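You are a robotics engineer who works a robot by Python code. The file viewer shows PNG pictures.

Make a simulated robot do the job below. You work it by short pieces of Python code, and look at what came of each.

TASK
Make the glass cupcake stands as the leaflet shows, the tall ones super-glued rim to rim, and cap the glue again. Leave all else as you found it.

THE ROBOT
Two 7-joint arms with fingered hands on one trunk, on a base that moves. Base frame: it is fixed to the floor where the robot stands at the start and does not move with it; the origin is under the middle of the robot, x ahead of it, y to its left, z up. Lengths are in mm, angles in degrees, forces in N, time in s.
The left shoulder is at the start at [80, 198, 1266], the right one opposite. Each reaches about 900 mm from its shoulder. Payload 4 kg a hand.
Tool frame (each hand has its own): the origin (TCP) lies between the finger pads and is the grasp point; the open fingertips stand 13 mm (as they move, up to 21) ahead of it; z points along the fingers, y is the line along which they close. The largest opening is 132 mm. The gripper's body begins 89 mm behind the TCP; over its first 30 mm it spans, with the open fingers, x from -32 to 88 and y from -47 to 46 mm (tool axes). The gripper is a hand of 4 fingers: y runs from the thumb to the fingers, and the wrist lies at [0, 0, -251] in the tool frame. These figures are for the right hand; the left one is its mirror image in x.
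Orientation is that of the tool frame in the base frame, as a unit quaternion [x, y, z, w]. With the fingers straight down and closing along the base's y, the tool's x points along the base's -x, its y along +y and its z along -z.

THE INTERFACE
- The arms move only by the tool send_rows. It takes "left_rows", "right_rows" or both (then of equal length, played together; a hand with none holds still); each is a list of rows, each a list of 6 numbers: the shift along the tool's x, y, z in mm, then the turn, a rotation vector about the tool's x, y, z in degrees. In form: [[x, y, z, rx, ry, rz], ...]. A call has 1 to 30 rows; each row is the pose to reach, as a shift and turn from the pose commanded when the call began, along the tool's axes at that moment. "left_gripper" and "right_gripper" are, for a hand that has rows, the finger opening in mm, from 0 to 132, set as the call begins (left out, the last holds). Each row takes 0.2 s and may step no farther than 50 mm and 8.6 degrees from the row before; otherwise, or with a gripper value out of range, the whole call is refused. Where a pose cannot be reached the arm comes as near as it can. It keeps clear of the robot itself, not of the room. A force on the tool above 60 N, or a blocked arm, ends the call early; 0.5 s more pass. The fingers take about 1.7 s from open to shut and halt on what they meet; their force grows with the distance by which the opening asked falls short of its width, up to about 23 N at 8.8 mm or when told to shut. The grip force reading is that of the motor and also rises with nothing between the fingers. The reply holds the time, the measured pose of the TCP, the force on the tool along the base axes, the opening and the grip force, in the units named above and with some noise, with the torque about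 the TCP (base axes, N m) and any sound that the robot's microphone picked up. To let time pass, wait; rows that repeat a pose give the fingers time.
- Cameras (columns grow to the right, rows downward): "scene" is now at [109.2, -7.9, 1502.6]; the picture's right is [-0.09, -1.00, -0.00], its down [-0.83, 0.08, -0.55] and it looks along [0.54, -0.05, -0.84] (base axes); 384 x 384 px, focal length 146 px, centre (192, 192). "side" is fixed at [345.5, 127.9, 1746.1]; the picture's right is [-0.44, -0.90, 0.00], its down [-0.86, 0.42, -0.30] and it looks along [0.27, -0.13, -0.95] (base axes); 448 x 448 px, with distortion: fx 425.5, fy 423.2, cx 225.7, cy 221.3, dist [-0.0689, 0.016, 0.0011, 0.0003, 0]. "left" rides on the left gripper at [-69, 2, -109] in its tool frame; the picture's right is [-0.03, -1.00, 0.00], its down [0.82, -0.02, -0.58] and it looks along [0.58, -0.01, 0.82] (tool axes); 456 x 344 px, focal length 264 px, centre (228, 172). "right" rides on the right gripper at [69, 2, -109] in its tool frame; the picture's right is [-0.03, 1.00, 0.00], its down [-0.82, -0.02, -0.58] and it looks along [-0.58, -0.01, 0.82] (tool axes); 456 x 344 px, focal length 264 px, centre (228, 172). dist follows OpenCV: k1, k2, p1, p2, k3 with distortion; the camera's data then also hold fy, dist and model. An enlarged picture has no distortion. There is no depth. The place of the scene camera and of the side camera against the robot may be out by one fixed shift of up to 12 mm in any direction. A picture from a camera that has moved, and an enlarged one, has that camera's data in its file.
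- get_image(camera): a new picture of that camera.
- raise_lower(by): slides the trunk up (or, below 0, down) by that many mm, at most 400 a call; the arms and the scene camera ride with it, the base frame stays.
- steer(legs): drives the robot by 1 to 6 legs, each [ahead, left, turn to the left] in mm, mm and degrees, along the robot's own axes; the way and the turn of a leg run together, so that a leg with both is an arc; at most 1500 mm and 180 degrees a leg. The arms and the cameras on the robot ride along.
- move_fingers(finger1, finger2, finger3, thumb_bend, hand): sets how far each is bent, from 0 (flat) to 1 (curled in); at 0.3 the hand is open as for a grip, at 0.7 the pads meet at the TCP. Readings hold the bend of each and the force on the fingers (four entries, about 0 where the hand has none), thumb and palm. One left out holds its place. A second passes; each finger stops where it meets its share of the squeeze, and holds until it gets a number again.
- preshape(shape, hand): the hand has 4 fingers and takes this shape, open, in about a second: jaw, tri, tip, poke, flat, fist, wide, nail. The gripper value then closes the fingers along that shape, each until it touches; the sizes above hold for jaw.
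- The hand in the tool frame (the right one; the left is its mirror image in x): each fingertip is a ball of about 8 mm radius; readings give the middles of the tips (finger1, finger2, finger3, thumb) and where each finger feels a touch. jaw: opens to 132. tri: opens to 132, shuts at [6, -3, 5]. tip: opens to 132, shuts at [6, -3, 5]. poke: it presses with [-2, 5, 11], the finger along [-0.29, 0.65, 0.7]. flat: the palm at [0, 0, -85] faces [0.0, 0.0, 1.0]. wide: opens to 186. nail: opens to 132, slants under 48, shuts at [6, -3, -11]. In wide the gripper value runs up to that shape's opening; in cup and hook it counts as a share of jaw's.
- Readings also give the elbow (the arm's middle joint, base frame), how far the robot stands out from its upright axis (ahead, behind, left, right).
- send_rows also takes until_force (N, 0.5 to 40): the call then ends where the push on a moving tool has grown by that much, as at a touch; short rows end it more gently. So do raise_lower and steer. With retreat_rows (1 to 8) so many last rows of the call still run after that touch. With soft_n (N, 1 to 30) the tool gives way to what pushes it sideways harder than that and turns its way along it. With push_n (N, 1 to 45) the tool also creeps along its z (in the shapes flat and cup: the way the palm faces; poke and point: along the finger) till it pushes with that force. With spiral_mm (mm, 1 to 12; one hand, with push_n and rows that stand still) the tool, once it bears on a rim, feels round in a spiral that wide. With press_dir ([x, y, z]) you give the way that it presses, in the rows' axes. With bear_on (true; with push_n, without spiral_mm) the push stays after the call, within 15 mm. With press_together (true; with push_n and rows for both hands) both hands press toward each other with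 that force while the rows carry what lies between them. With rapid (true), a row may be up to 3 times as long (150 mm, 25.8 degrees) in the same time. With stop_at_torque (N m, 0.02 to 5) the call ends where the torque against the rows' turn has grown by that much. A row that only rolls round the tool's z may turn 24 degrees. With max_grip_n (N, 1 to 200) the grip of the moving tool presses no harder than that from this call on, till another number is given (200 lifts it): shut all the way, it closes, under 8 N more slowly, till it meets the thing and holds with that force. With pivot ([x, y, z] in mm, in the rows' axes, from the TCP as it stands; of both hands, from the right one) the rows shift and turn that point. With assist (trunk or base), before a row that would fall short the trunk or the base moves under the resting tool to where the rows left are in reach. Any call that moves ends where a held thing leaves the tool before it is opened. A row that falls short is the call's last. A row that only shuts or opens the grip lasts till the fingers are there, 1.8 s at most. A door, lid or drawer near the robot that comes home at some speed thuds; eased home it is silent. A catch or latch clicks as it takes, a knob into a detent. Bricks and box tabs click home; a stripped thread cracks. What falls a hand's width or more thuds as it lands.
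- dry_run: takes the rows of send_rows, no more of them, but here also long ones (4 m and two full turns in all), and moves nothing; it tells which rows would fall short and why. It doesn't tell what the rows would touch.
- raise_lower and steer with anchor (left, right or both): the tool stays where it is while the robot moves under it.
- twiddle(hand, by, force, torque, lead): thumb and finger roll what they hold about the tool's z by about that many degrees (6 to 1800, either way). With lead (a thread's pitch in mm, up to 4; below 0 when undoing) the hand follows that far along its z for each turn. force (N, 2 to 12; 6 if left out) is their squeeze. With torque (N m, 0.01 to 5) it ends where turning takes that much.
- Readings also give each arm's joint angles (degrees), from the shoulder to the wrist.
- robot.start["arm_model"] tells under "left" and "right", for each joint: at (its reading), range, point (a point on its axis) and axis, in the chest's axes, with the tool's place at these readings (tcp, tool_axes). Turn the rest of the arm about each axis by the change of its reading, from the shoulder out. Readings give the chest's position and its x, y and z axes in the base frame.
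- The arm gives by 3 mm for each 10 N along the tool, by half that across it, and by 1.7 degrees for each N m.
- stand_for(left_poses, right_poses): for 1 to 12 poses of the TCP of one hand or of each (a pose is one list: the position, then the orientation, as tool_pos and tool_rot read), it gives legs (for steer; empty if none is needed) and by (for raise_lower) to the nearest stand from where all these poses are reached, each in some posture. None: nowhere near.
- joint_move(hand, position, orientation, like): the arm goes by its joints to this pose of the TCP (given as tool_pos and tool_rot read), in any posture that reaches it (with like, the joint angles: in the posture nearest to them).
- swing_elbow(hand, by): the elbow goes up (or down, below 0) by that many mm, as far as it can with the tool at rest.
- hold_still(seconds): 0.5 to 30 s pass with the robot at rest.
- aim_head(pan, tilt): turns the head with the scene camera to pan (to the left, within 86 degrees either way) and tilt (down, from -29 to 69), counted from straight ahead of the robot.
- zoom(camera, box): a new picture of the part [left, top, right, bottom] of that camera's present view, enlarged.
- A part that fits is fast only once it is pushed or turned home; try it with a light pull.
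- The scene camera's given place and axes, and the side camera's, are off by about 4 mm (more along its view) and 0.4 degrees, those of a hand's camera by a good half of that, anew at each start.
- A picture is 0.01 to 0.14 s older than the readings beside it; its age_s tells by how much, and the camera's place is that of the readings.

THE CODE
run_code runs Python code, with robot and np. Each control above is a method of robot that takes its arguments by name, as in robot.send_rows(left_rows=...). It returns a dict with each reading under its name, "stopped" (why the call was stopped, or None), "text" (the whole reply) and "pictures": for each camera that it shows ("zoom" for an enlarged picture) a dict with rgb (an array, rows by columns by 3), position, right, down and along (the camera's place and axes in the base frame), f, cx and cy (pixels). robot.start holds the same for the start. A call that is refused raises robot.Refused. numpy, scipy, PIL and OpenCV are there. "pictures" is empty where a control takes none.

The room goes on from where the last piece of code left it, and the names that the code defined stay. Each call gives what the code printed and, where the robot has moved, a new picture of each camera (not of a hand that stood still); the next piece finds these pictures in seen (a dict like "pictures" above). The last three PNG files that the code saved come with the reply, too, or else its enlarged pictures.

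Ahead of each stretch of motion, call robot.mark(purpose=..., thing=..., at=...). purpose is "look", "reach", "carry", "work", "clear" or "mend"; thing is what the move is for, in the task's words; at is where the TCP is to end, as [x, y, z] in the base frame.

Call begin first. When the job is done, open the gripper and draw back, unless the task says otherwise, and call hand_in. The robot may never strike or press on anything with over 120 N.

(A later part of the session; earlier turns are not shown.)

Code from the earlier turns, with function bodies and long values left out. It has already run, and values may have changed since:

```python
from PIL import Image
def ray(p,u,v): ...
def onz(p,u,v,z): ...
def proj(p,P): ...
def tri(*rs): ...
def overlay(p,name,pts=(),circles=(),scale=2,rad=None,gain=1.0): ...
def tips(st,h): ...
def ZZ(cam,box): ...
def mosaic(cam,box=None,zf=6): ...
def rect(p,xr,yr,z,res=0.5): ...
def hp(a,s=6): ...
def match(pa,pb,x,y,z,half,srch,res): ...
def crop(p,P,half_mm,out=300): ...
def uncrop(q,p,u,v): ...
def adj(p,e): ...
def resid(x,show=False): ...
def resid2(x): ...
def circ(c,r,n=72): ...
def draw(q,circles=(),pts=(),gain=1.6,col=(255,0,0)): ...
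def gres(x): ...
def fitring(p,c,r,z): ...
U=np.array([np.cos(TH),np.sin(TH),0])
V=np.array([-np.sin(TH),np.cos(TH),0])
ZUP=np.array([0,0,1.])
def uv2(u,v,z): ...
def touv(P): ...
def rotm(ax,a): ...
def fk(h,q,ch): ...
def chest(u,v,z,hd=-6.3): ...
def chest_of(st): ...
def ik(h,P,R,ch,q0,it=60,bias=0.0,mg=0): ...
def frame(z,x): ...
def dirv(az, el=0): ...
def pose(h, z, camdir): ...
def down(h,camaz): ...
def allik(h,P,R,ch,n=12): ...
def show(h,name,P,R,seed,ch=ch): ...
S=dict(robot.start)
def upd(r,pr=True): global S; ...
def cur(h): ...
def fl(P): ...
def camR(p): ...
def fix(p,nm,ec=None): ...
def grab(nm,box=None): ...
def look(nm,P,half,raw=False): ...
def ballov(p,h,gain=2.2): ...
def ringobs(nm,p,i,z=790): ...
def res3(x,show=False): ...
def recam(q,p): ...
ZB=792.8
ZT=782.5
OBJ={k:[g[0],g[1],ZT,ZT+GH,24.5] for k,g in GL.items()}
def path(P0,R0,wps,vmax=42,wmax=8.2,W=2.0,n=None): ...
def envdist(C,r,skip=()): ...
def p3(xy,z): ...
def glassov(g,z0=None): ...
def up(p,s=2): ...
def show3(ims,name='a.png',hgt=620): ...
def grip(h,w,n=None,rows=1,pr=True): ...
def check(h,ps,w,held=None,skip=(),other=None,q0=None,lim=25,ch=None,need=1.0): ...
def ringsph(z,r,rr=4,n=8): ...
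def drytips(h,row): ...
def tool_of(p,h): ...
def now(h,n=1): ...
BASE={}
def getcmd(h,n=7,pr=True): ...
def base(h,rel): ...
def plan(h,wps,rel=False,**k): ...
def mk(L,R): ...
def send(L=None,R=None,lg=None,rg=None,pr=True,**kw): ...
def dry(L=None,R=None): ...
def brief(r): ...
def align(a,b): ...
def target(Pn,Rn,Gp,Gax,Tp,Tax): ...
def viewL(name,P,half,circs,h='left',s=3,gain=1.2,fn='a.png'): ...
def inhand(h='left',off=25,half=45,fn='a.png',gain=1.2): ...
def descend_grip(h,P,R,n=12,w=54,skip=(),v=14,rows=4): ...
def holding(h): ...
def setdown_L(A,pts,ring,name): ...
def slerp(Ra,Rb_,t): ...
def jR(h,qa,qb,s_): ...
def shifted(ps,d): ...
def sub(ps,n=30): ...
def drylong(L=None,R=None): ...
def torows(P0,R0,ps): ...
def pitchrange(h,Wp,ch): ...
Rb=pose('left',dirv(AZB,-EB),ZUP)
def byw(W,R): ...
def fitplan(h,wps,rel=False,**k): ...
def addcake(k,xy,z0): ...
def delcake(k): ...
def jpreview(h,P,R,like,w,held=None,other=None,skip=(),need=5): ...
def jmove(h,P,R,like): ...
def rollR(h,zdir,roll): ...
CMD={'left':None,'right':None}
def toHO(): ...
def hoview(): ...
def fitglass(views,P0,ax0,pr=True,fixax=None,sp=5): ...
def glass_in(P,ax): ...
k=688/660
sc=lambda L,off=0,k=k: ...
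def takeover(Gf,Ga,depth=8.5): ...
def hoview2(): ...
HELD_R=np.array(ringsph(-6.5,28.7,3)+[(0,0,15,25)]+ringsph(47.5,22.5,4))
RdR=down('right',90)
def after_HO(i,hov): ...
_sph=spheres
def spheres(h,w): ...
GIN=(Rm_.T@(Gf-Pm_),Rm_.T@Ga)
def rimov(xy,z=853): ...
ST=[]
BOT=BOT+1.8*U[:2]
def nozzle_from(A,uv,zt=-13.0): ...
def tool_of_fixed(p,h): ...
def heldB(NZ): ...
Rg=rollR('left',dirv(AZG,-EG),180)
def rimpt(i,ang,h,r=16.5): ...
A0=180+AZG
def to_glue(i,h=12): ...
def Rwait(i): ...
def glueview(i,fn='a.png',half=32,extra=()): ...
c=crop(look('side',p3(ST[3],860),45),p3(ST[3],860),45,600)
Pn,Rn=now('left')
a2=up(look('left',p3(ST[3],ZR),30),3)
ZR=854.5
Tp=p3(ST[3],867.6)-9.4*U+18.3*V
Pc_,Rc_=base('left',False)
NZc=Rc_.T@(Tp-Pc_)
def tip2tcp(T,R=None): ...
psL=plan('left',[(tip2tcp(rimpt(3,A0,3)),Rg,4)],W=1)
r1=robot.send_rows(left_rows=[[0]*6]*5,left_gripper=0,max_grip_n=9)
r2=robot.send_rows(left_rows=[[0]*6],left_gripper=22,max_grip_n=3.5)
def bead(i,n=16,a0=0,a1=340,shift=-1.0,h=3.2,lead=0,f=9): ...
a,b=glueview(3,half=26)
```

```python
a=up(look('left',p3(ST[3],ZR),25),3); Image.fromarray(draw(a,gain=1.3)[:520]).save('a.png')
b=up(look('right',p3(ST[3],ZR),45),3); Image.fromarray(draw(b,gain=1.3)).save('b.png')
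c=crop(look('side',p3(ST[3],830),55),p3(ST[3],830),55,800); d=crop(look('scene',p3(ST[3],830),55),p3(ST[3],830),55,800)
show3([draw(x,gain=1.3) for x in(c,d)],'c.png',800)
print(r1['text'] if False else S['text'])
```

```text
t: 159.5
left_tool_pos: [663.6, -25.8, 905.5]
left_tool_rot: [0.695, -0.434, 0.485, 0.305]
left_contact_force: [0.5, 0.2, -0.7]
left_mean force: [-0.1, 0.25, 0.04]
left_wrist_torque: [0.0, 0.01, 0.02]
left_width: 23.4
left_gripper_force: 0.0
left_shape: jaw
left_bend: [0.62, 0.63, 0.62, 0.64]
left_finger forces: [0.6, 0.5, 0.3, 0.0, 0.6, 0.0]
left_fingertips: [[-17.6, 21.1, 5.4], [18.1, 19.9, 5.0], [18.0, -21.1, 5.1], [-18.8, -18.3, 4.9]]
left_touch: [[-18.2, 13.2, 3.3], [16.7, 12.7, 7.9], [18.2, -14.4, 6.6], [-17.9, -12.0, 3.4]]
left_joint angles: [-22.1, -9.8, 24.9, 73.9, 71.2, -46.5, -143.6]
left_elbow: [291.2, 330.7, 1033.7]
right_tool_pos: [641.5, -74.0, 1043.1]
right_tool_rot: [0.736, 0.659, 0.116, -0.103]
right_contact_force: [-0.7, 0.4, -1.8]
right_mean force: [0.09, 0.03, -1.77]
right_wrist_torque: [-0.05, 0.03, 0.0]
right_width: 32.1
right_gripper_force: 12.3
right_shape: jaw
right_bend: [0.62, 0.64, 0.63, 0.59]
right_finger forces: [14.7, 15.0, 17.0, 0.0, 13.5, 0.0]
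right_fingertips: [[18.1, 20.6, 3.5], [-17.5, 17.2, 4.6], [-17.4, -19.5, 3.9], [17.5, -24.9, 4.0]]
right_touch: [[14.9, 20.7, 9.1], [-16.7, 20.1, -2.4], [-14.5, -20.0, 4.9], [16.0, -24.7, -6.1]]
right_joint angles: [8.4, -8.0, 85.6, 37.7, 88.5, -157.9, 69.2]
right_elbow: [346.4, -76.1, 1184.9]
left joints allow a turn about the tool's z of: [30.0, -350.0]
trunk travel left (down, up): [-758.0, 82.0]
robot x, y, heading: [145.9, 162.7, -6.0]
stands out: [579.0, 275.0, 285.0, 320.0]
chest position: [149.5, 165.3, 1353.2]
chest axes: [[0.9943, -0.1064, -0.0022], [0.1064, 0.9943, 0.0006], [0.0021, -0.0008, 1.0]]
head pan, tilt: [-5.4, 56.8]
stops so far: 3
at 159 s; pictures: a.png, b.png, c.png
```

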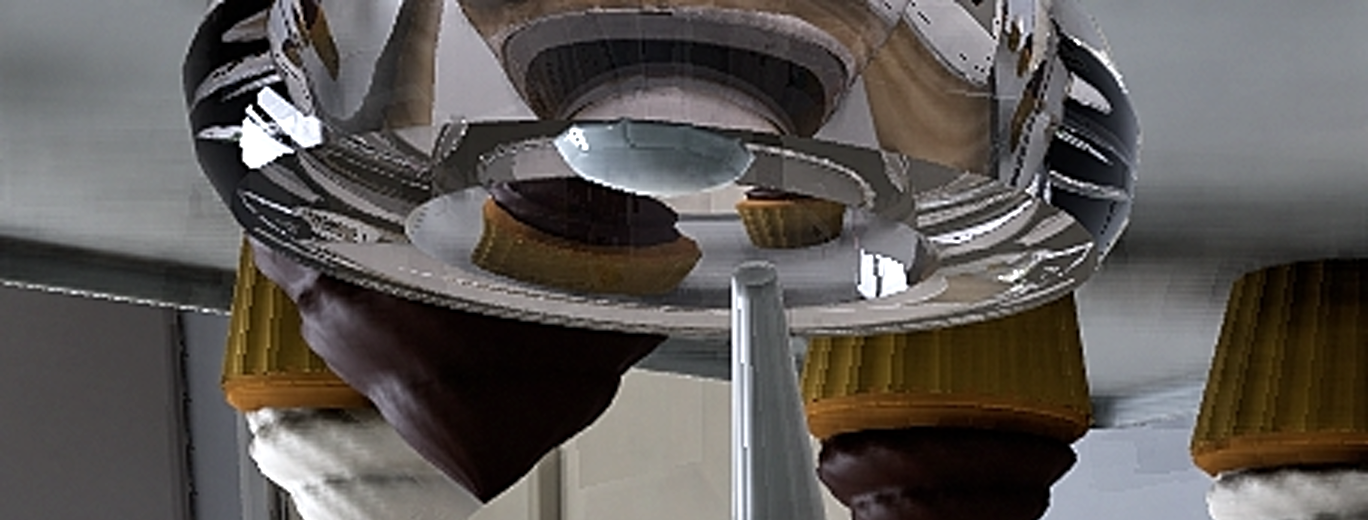

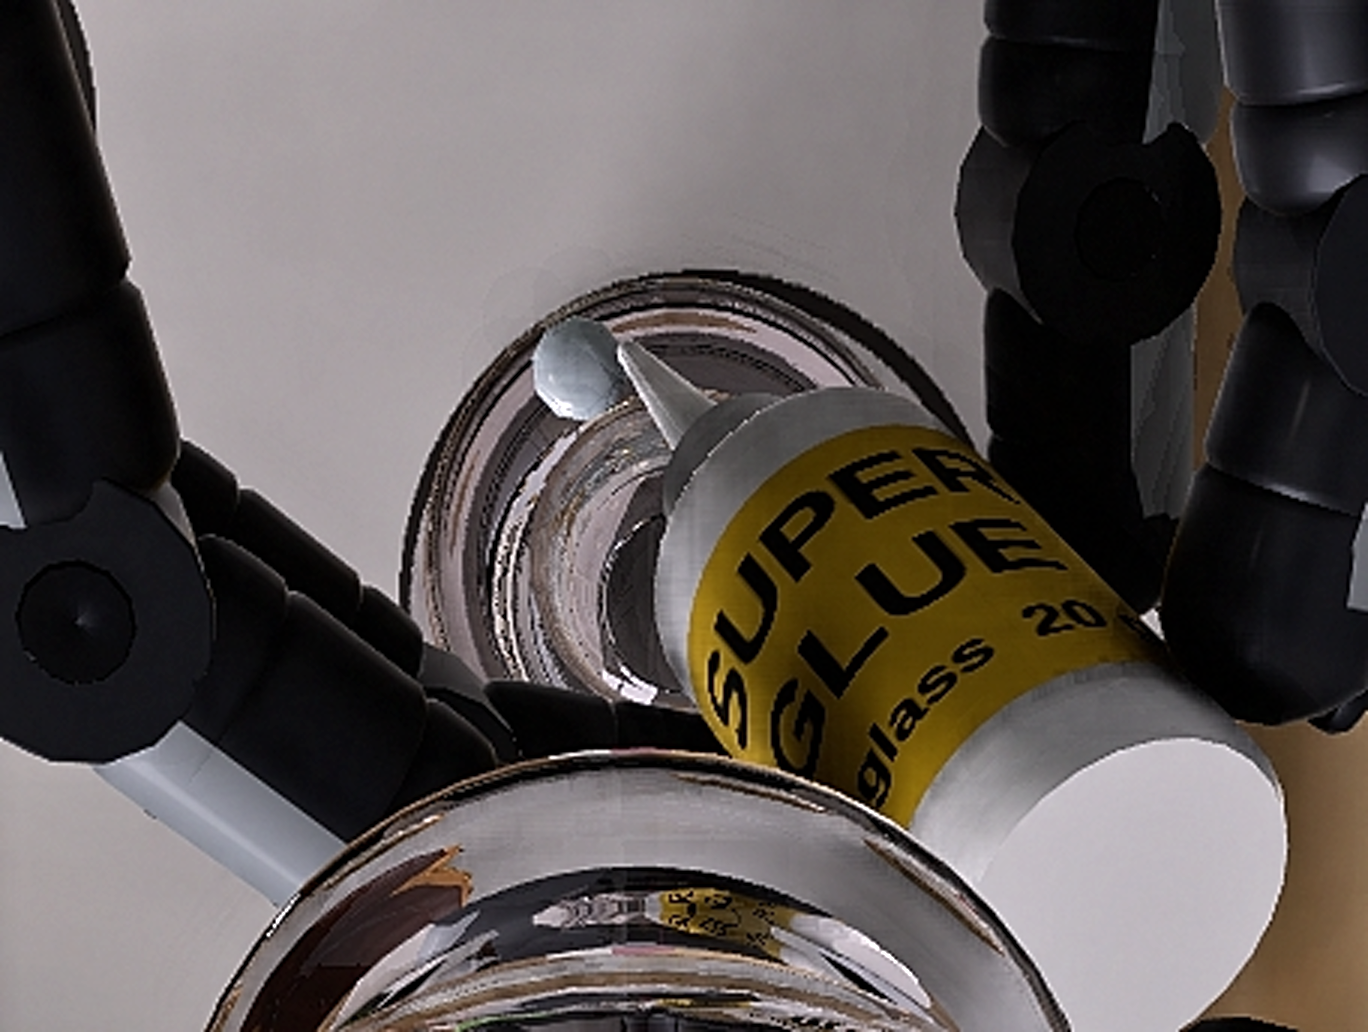

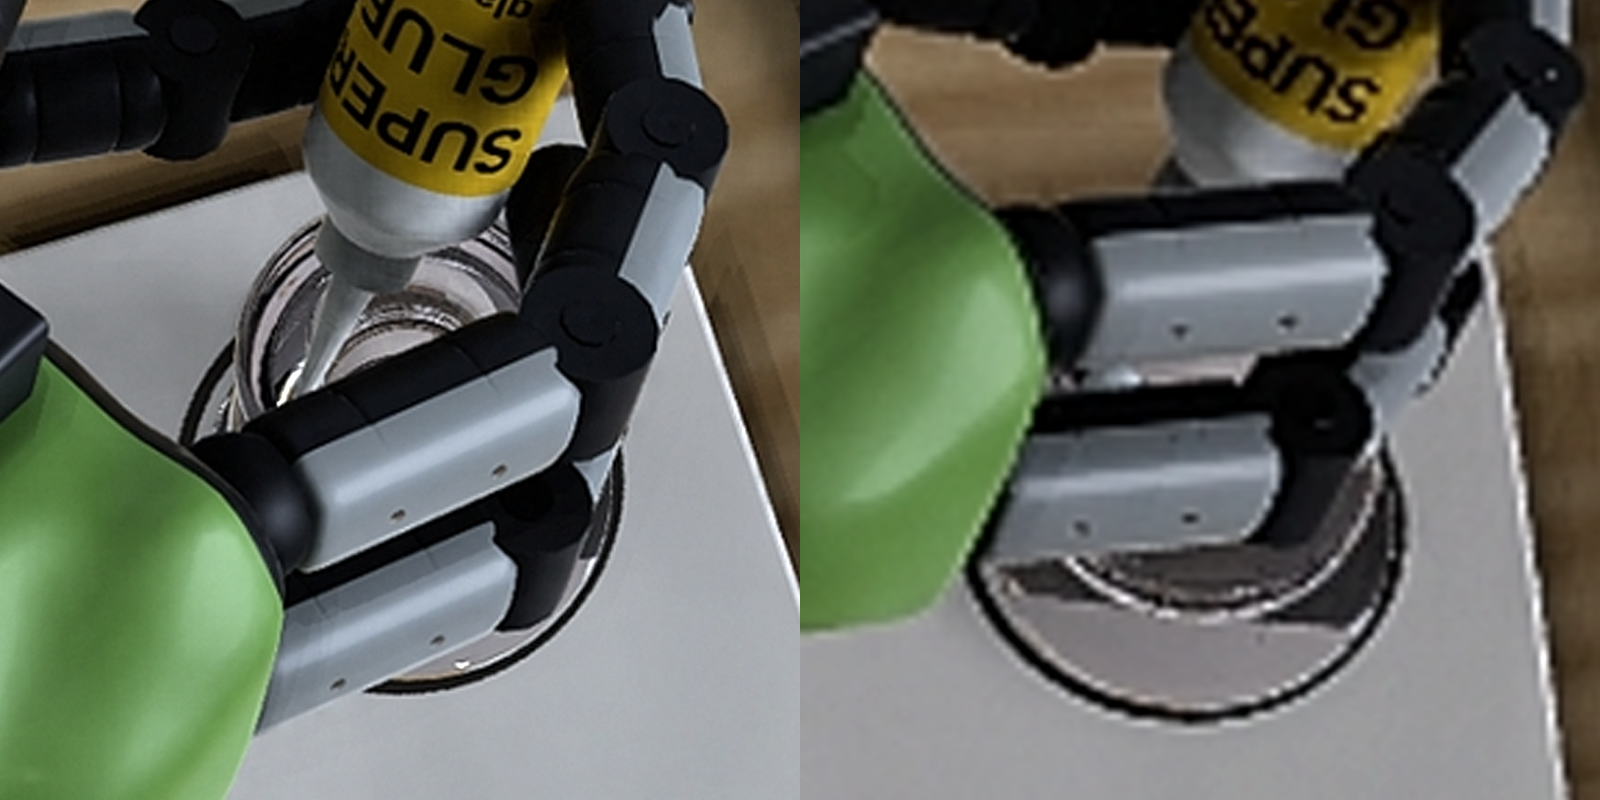

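```python
NZc=NZc+Rg.T@(-2.5*U+[0,0,1.0])
def drop(i,ang,f=9,rows=5,h=2.8,r_=16.7):
    ps=plan('left',[(tip2tcp(rimpt(i,ang,h,r_)),Rg,8)],W=1.5)
    send(L=ps,lg=0,max_grip_n=3.5,pr=False); print('carry',S['left_finger forces'])
    r1=robot.send_rows(left_rows=[[0]*6]*rows,left_gripper=0,max_grip_n=f)
    r2=robot.send_rows(left_rows=[[0]*6],left_gripper=0,max_grip_n=3.5)
    upd(r1,False); print(r1['t'],r1['left_finger forces'],r1.get('heard'),r1['left_contact_force']); upd(r2,False); print(r2['t'],r2['left_finger forces'],r2.get('heard'))
drop(3,2)
a,b=glueview(3,half=26)
```

```text
carry [2.4, 2.5, 2.0, 0.0, 2.8, 0.0]
162.5 [6.6, 7.3, 6.7, 0.0, 7.3, 0.0] None [0.2, -0.2, 0.5]
163.2 [3.9, 3.9, 3.4, 0.0, 3.5, 0.0] None
tip [665.6 -11.7 856. ] rel [17.2  0.9  1.5]
at 163 s; pictures: scene, left, side, a.png
```

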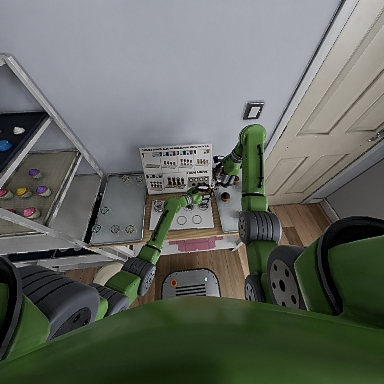

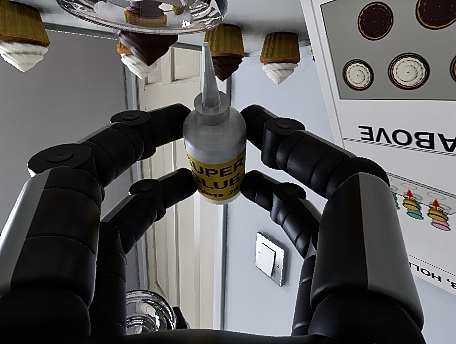

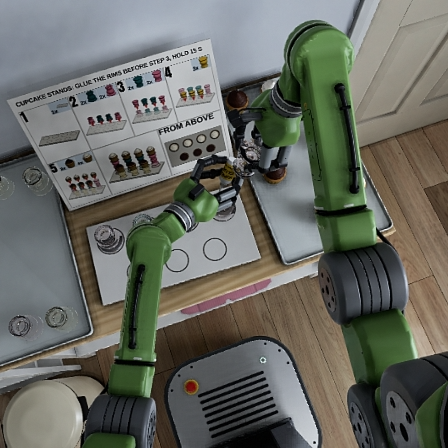

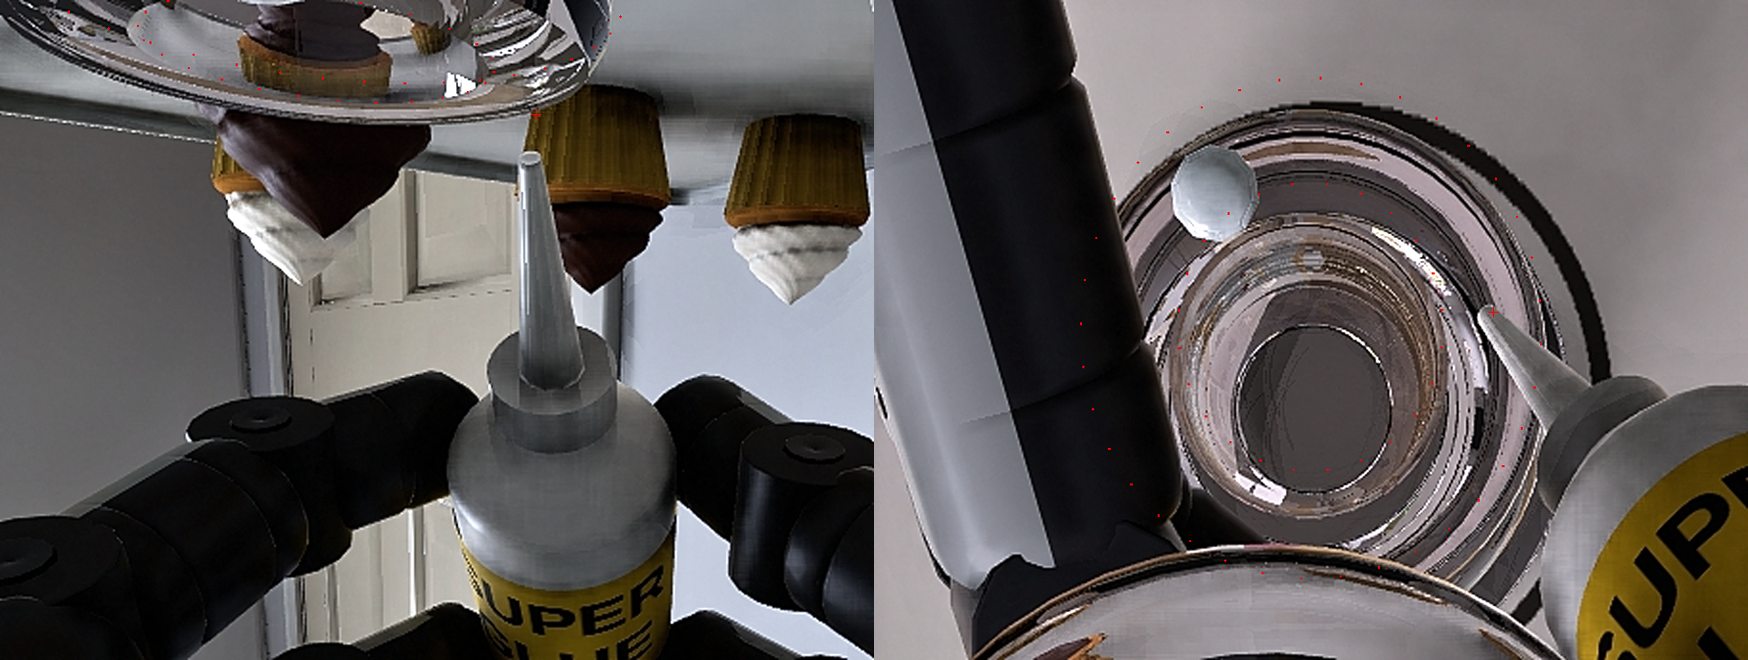

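```python
Pn,Rn=now('left')
# the right camera, pinned to the rim it sees
bo=dict(b); Cc=onz(b,(1308-875)*k,365*k,ZR); bo['position']=b['position']+(p3(ST[3],ZR)-Cc); print('R cam shift',bo['position']-b['position'])
Tp,e=tri(ray(a,529*k,157*k),ray(bo,(1483-875)*k,312*k)); print(Tp,e,'rel',touv(Tp-p3(ST[3],ZR)),'tool',Rn.T@(Tp-Pn))
Nk,e=tri(ray(a,551*k,373*k),ray(bo,(1590-875)*k,430*k)); print(Nk,e,np.linalg.norm(Nk-Tp),'tilt',np.degrees(np.arccos((Nk-Tp)[2]/np.linalg.norm(Nk-Tp))))
print(S['left_fingertips'],S['left_touch'])
a2=up(look('left',p3(ST[3],ZR)+10*U,25),3)
Image.fromarray(draw(a2,[circ((*ST[3],ZR),13,48),circ((*ST[3],ZR),20.5,72)],[Tp,p3(Tp,ZR)],gain=1.2)[:500]).save('a.png')
```

```text
R cam shift [0.8 3.  0. ]
[664.5  -9.1 859.8] [0.5, 0.5] rel [15.9  3.4  5.3] tool [-55.6   2.4 -23. ]
[671.9 -21.7 876.9] [0.5, 0.5] 22.464587292705794 tilt 40.51863708747444
[[-18.3, 18.9, 5.4], [17.6, 18.1, 4.7], [18.2, -20.1, 5.0], [-19.0, -17.5, 5.4]] [[-16.8, 13.0, 2.1], [16.1, 12.8, 7.0], [18.2, -14.5, 6.3], [-18.3, -11.4, 3.0]]
at 163 s; pictures: a.png
```

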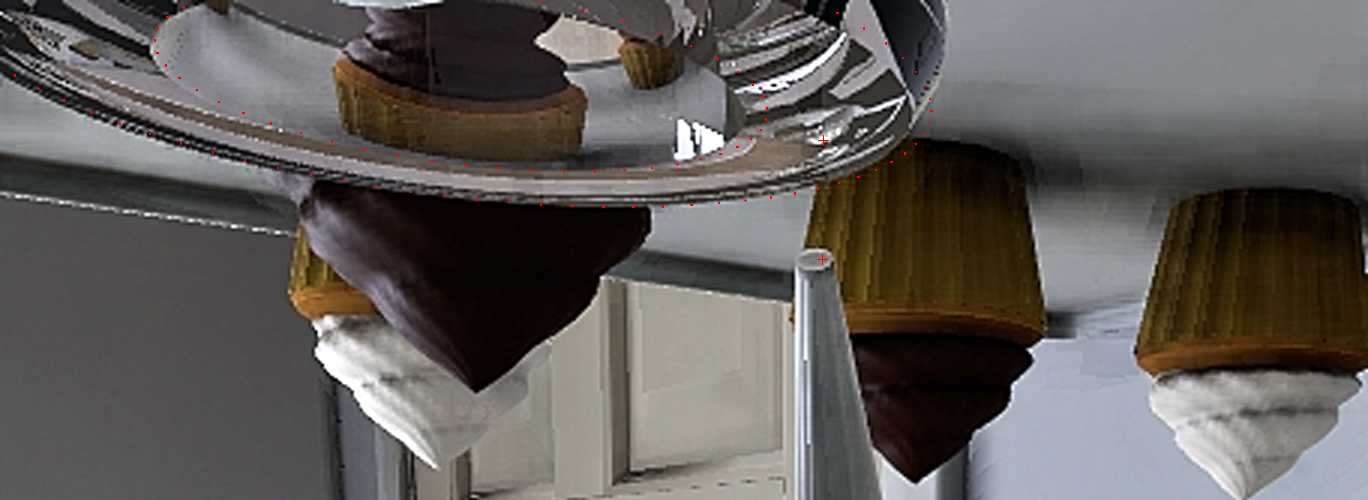

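```python
Pc_,Rc_=base('left',False); NZc=Rc_.T@(Tp-Pc_); NZ=Rn.T@(Tp-Pn); print(NZc)
ps=plan('left',[(tip2tcp(rimpt(3,2,1.5,16.7)),Rg,2.5)],W=1); ps+=[ps[-1]]*2
check('left',ps,24,skip=('bottle','nozzle'))
r=send(L=ps)
a,b=glueview(3,half=26)
```

```text
[-55.6   2.1 -22.6]
 check left 5 rows; ik (0.0, 0.0, 4) q [ -23.3   -1.3   18.3   70.7   71.6  -44.5 -145.5] {'B2': (0.6, 4, 26)}
Traceback (most recent call last):
  File "code88", line 4, in <module>
    check('left',ps,24,skip=('bottle','nozzle'))
    ~~~~~^^^^^^^^^^^^^^^^^^^^^^^^^^^^^^^^^^^^^^^
  File "code33", line 27, in check
    if need is not None: assert min(v[0] for v in best.values())>=need,'too close'
                                ^^^^^^^^^^^^^^^^^^^^^^^^^^^^^^^^^^^^^^
AssertionError: too close
at 163 s; pictures: none, as the robot has not moved
```

```python
for i in range(4): OBJ['B%d'%i][3]=ZR
_sph0=_sph
def _sph(h,w):
    s=_sph0(h,w); s[-1]=((1 if h=='right' else -1)*75,0,-117,18); return s
Rg=rollR('left',dirv(-46,-20),180)
ps=plan('left',[(tip2tcp(rimpt(3,2,4,16.7)),Rg,8),(tip2tcp(rimpt(3,2,1.5,16.7)),Rg,1.5)],W=1,wmax=4); ps+=[ps[-1]]*2
check('left',ps,24,skip=('bottle','nozzle'),other=('right',-32,[cur('right')]))
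r=send(L=ps)
a,b=glueview(3,half=26)
```

```text
check left 8 rows; ik (0.0, 0.0, 7) q [ -29.    -6.1   21.4   72.7   49.3  -28.4 -128.2] {'B2': (6.7, 0, 26)}
t 165.3 stopped None | chest z 1353.2
  l [691.7 -42.2 902.4] z [0.648, -0.677, -0.347] F [0.3, 0.5, 0.6] w 21.3 gf 3.9 q [-29, -9, 28, 69, 50, -28, -130]
  r [ 641.5  -74.1 1043.1] z [0.001, 0.306, -0.952] F [0.2, -0.8, -0.7] w 32.8 gf 12.1 q [8, -8, 86, 38, 88, -158, 69]
   left_mean force [0.07, 0.01, -0.02]
   left_touch [[-17.0, 14.4, 2.2], [17.0, 13.1, 6.7], [17.9, -14.2, 5.8], [-17.3, -10.9, 2.2]]
   right_mean force [-0.17, -0.16, -1.82]
   right_touch [[14.8, 20.0, 9.2], [-17.5, 19.9, -2.2], [-14.9, -20.2, 5.4], [16.3, -25.6, -6.3]]
tip [666.6 -11.9 857.7] rel [18.3  0.8  3.2]
at 165 s; pictures: scene, left, side, a.png
```

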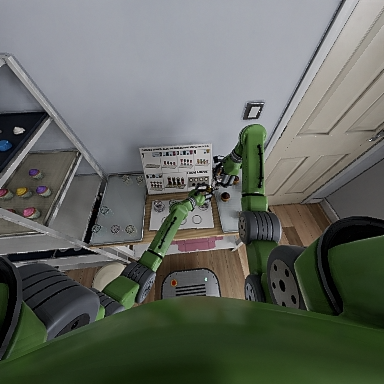

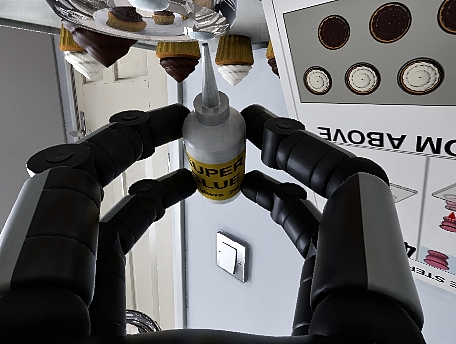

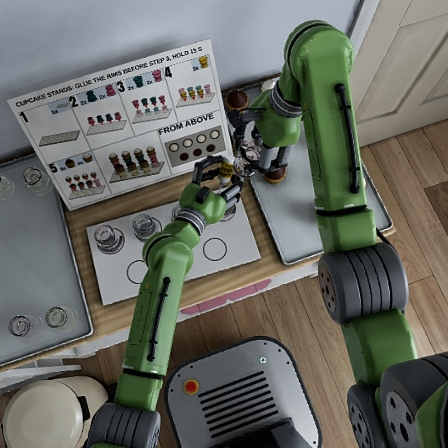

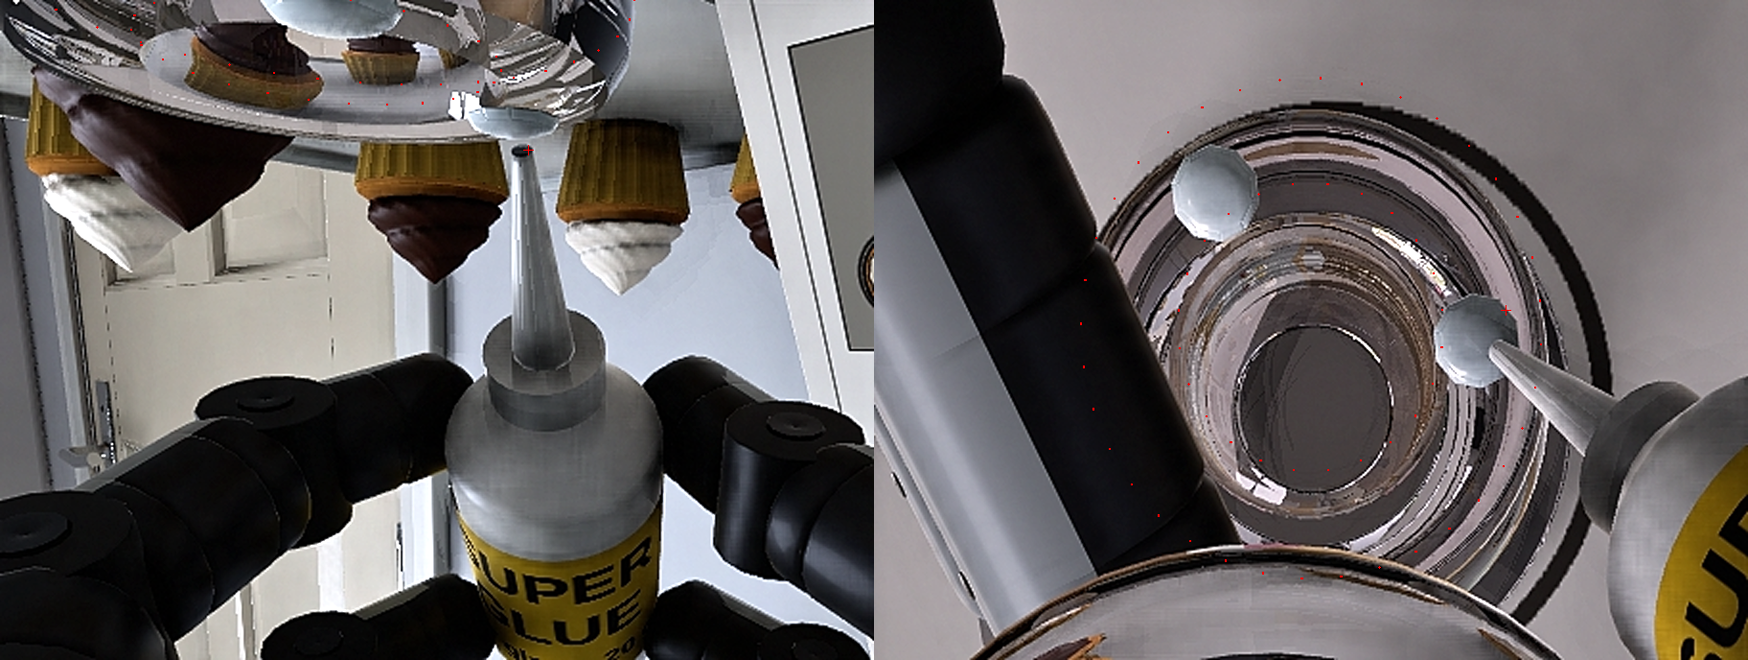

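```python
NZc=NZc+Rg.T@(0.6*U+0.6*V+[0,0,0.8])
def trace(i,a0,a1,n,h=1.6,r_=16.7):
    base('left',False)
    s_=np.linspace(0,1,n+1)[1:]
    ps=[(tip2tcp(rimpt(i,a0+(a1-a0)*t_,h,r_)),Rg) for t_ in s_]
    check('left',ps,24,skip=('bottle','nozzle'),other=('right',-32,[cur('right')]))
    return send(L=ps)
r=trace(3,2,-330,20)
a,b=glueview(3,half=26)
```

```text
check left 20 rows; ik (0.0, 0.0, 19) q [ -28.2   -4.5   15.5   77.8   49.5  -29.9 -127.7] {'B3': (18.1, 15, 5), 'B2': (17.3, 19, 26)}
t 169.8 stopped None | chest z 1353.2
  l [689.3 -34.2 899.9] z [0.647, -0.679, -0.347] F [-0.5, 0.1, 0.2] w 21.3 gf 3.7 q [-28, -10, 27, 70, 52, -29, -130]
  r [ 641.6  -74.1 1043.1] z [0.001, 0.306, -0.952] F [0.0, -0.4, -2.1] w 32.8 gf 12.2 q [8, -8, 86, 38, 88, -158, 69]
   left_touch [[-16.7, 13.0, 1.6], [16.9, 13.0, 7.1], [18.0, -14.3, 6.7], [-17.4, -11.1, 2.4]]
   right_touch [[14.5, 19.8, 8.5], [-16.8, 20.1, -2.9], [-15.3, -19.4, 4.9], [16.0, -24.4, -6.4]]
tip [664.3  -4.8 854.4] rel [15.1  7.6 -0.1]
at 170 s; pictures: scene, left, side, a.png
```

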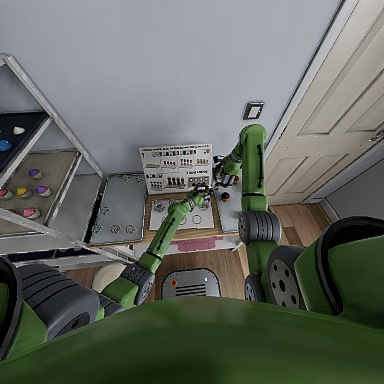

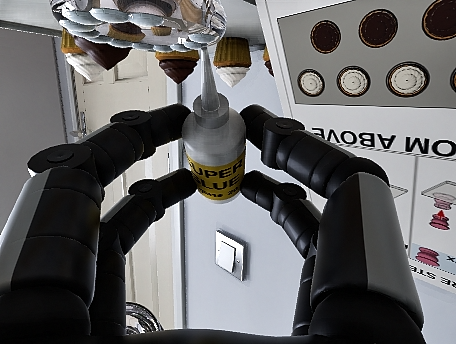

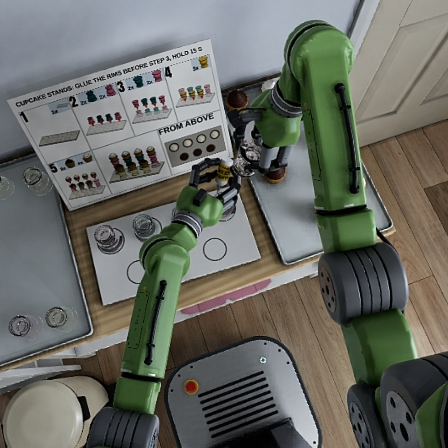

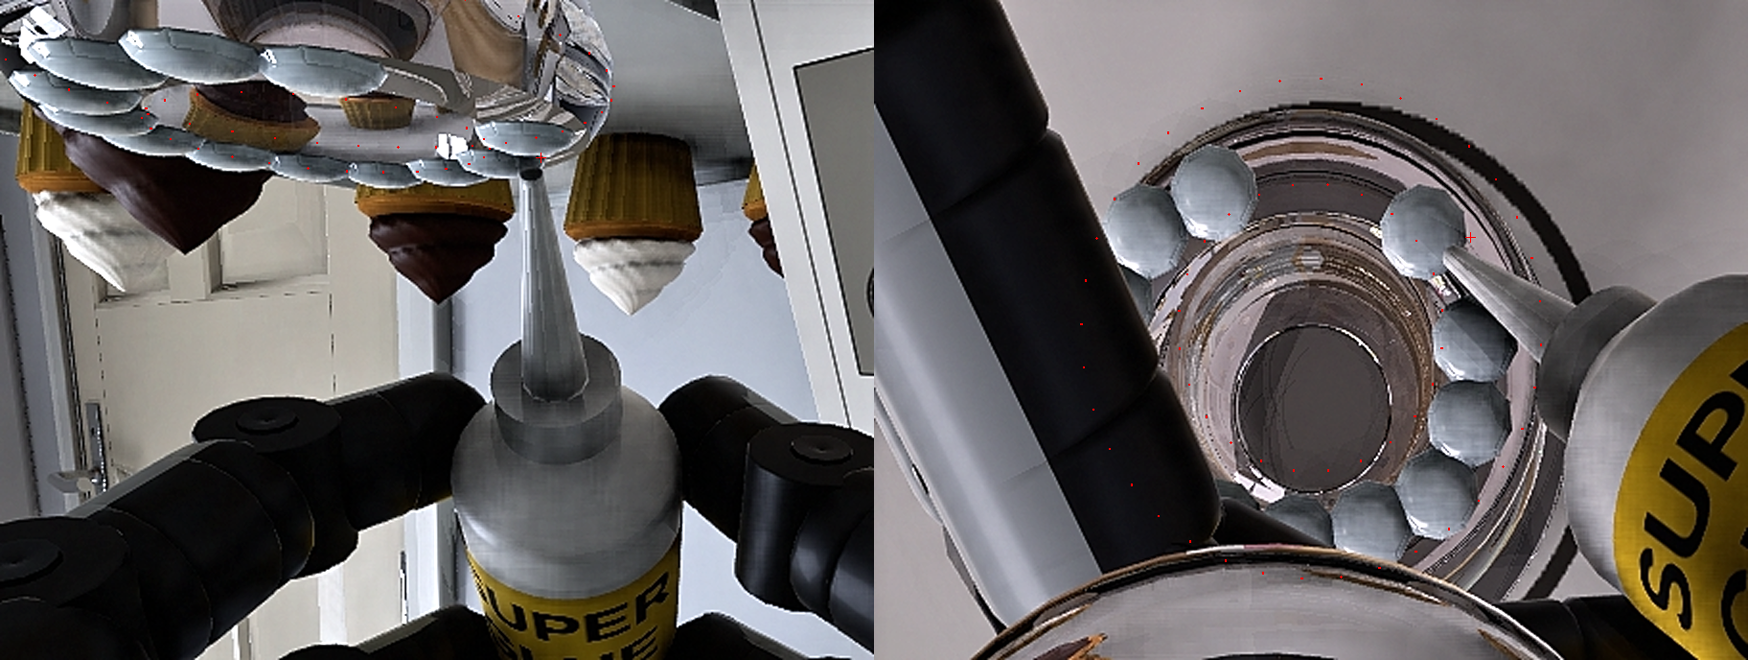

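```python
GH=ZR-ZB-1.0
print(GH)
def RplaceT(Tp,GIN,Rbase=None):
    Rb_=RdR if Rbase is None else Rbase
    Rt=align(Rb_@GIN[1],-ZUP)@Rb_; rim=GIN[0]+60.3*GIN[1]
    return Tp-Rt@rim,Rt
def bottle_pose(NZ,mid=np.array([0,0,3.0])):
    ax=(NZ-mid)/np.linalg.norm(NZ-mid); return NZ-89.3*ax,ax
def from_glue(h_end=14):
    P0,R0=base('left',False); bb,ax=bottle_pose(NZ)
    Re=align(Rb@ax,ZUP)@Rb; Pe=p3(BOT,ZT+1+h_end)-Re@bb
    m2=P0+[0,0,30]-55*U+15*V; m1=Pe+[0,0,60]+25*V
    return fitplan('left',[(P0+[0,0,16],R0,8),(m2,rollR('left',dirv(-55,-20),150),30),((m1+m2)/2+[0,0,10],rollR('left',dirv(-68,-20),95),40),(m1,rollR('left',dirv(-80,-20),35),40),(Pe+[0,0,14],Re,25),(Pe,Re,10)]),Pe,Re
psL,Pe,Re=from_glue()
Ph,Rh=RplaceT(p3(ST[3],ZR+12),GIN)
psR=fitplan('right',[(Ph+[0,0,70]-12*V,Rh,20),(Ph+[0,0,20],Rh,20),(Ph,Rh,10)])
dl=max(0,len(psL)-len(psR)-2); psR=[BASE['right']]*dl+psR+[psR[-1]]*2; print(len(psL),len(psR),dl)
check('left',psL,24,heldB(NZ),skip=('bottle','nozzle','B3'),other=('right',-32,psR),need=3); check('right',psR,32,HELD_R); assert 'every row' in dry(L=psL,R=psR)
robot.mark(purpose='carry',thing='upper pink glass onto the glued rim',at=fl(Ph-[0,0,12]))
r=send(L=psL,R=psR); print(S['left_finger forces'],S['right_fingertips'])
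def joinview(i,dz=12):
    C=p3(ST[i],ZR)
    b=up(look('right',C+[0,0,15],42),3); c=crop(look('side',C,55),C,55,700); d=crop(look('scene',C,55),C,55,700)
    Pn,Rn=now('right'); gm=glass_in(Pn+Rn@GIN[0],Rn@GIN[1]); lo=glass_in(p3(ST[i],ZR-60.3),ZUP)
    def dd(x):
        y=dict(x); y['rgb']=draw(x,gm,gain=1.3); return draw(y,lo,gain=1,col=(0,255,0))
    Image.fromarray(dd(b)).save('a.png'); show3([dd(c),dd(d)],'b.png',700)
    print('now',Pn,'read',cur('right')[0],'cmd',CMD['right'] and CMD['right'][0])
    return b,c,d
b,c,d=joinview(3)
```

```text
60.700000000000045
27 27 14
 check left 27 rows; ik (0.0, 0.0, 26) q [-37.3  -3.4  30.9  46.4  84.3 -52.1  13.1] {'table': (12.7, 26, 27), 'lips': (22.8, 26, 16), 'B2': (18.2, 0, 26)}
 check right 27 rows; ik (0.0, 0.0, 26) q [ -10.7   -8.5   68.    44.1   45.7 -130.6   57.9] {'B3': (11.8, 26, 36)}
 dry: every row is in reach
t 175.7 stopped None | chest z 1356.6
  l [ 524.  -136.6  827.4] z [0.088, -0.902, -0.422] F [0.5, 0.1, -1.0] w 20.0 gf 4.2 q [-37, -6, 40, 37, 87, -51, 9]
  r [648.2  -9.7 919.6] z [0.004, -0.025, -1.0] F [1.4, 0.8, -2.0] w 32.8 gf 11.9 q [-11, -6, 59, 54, 50, -136, 62]
   left_touch [[-15.7, 11.1, 0.5], [17.3, 12.1, 7.8], [18.0, -14.1, 5.6], [-15.8, -10.2, -1.3]]
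   right_touch [[15.0, 20.0, 9.1], [-16.3, 20.2, -2.1], [-15.0, -19.6, 5.1], [16.5, -25.4, -7.1]]
[0.5, 3.0, 3.1, 0.0, 0.5, 0.1] [[18.1, 20.6, 3.5], [-17.5, 17.2, 4.6], [-17.4, -19.5, 3.9], [19.1, -25.1, 3.9]]
now [646.6 -11.3 918. ] read [648.2  -9.7 919.6] cmd [648.1 -10.7 918.3]
at 176 s; pictures: scene, right, left, side, a.png, b.png
```

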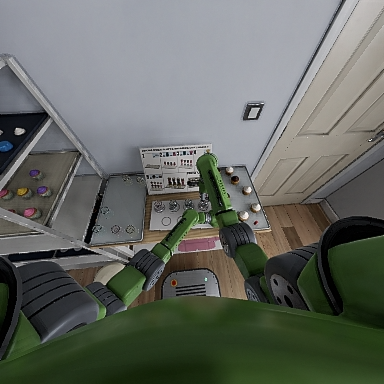

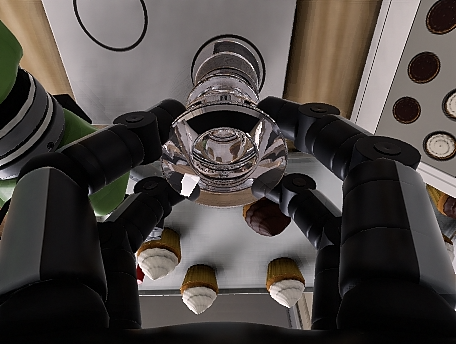

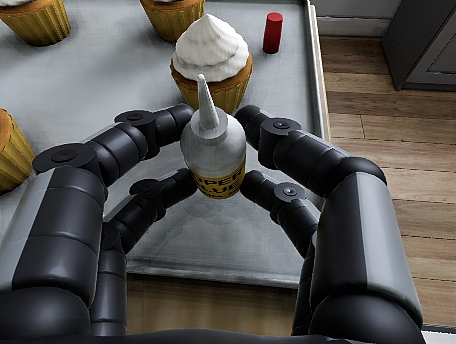

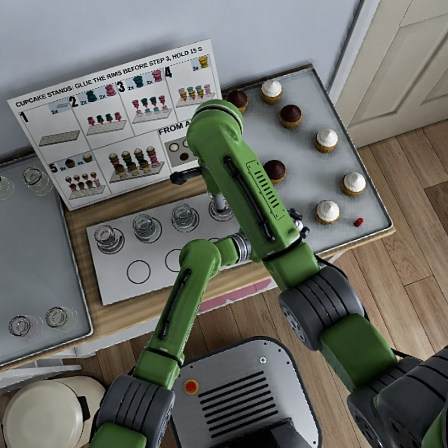

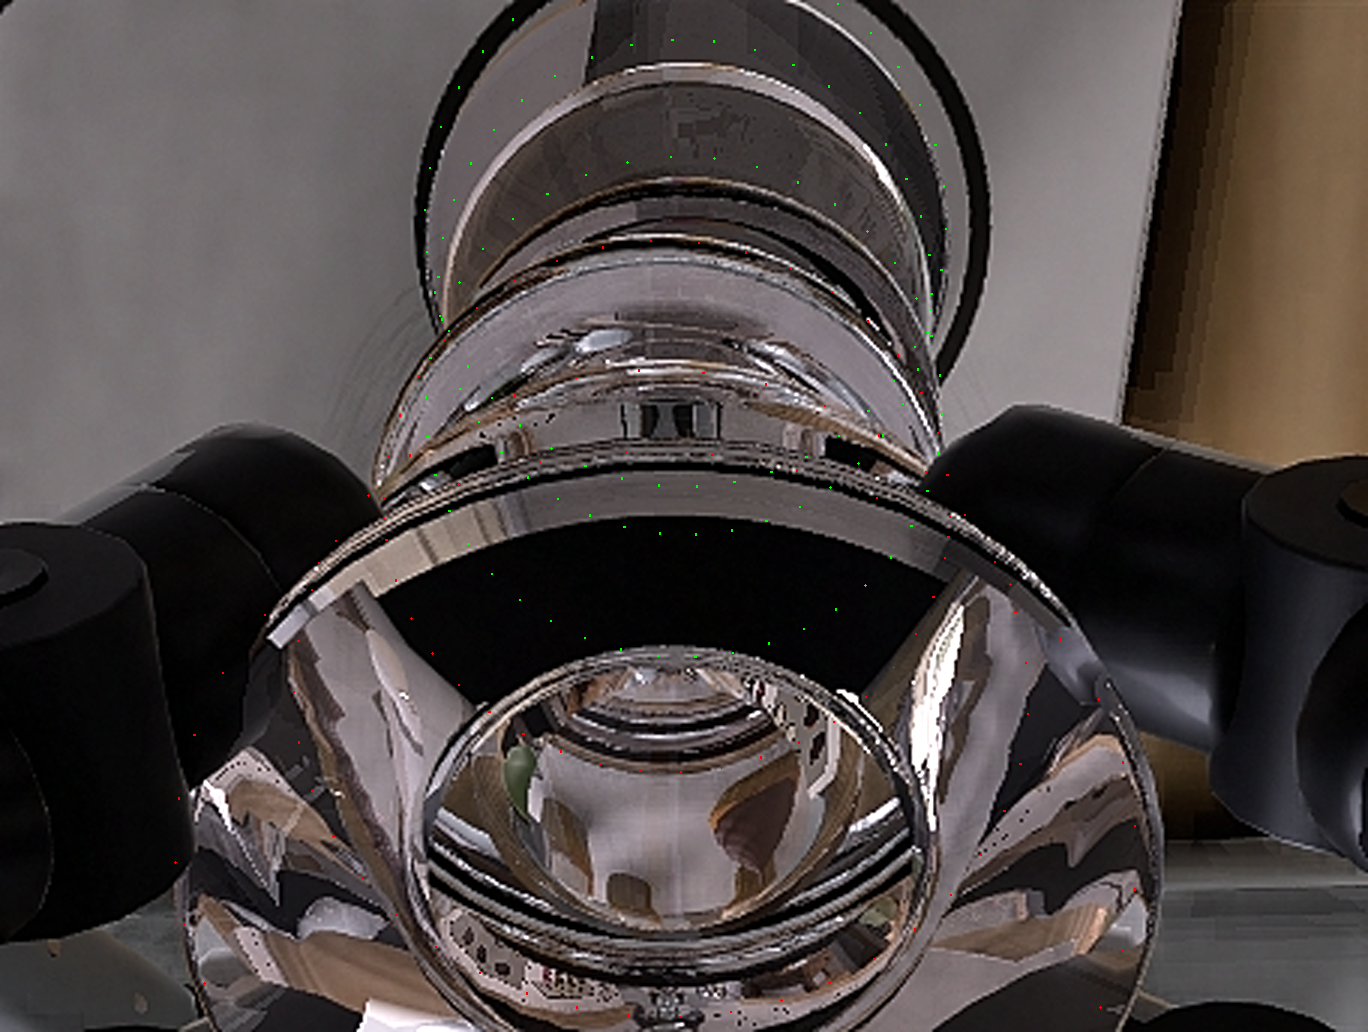

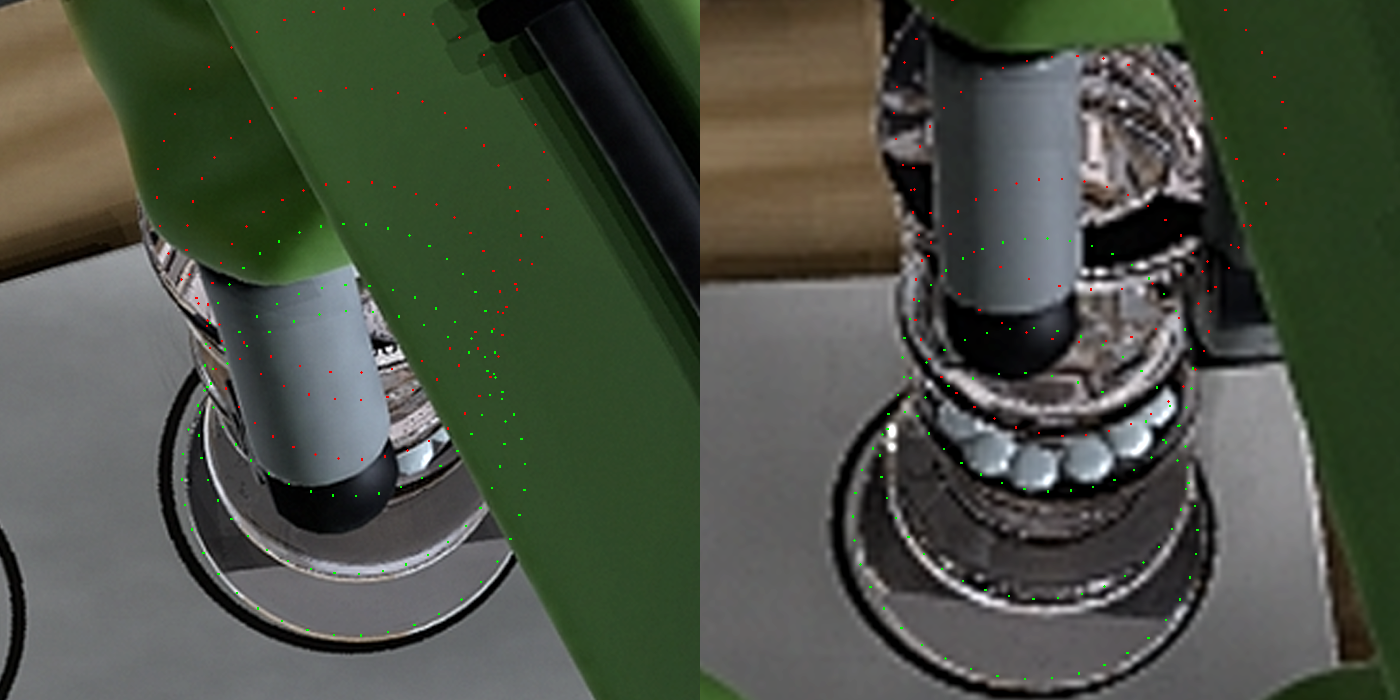

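```python
JV=(b,c,d)
Pn,Rn=now('left')
A=up(look('left',Pn+[0,0,15],45),3); Image.fromarray(draw(A,gain=1.3)).save('a.png')
c2=crop(look('side',Pn+[0,0,15],60),Pn+[0,0,15],60,700); d2=crop(look('scene',Pn+[0,0,15],60),Pn+[0,0,15],60,700)
show3([draw(x,gain=1.3) for x in(c2,d2)],'b.png',700)
print(S['left_fingertips'],S['left_touch'],S['left_finger forces'])
```

```text
[[-18.3, 17.0, 4.8], [18.5, 17.8, 4.9], [18.2, -20.1, 5.0], [-19.1, -14.7, 3.9]] [[-15.7, 11.1, 0.5], [17.3, 12.1, 7.8], [18.0, -14.1, 5.6], [-15.8, -10.2, -1.3]] [0.5, 3.0, 3.1, 0.0, 0.5, 0.1]
at 176 s; pictures: a.png, b.png
```

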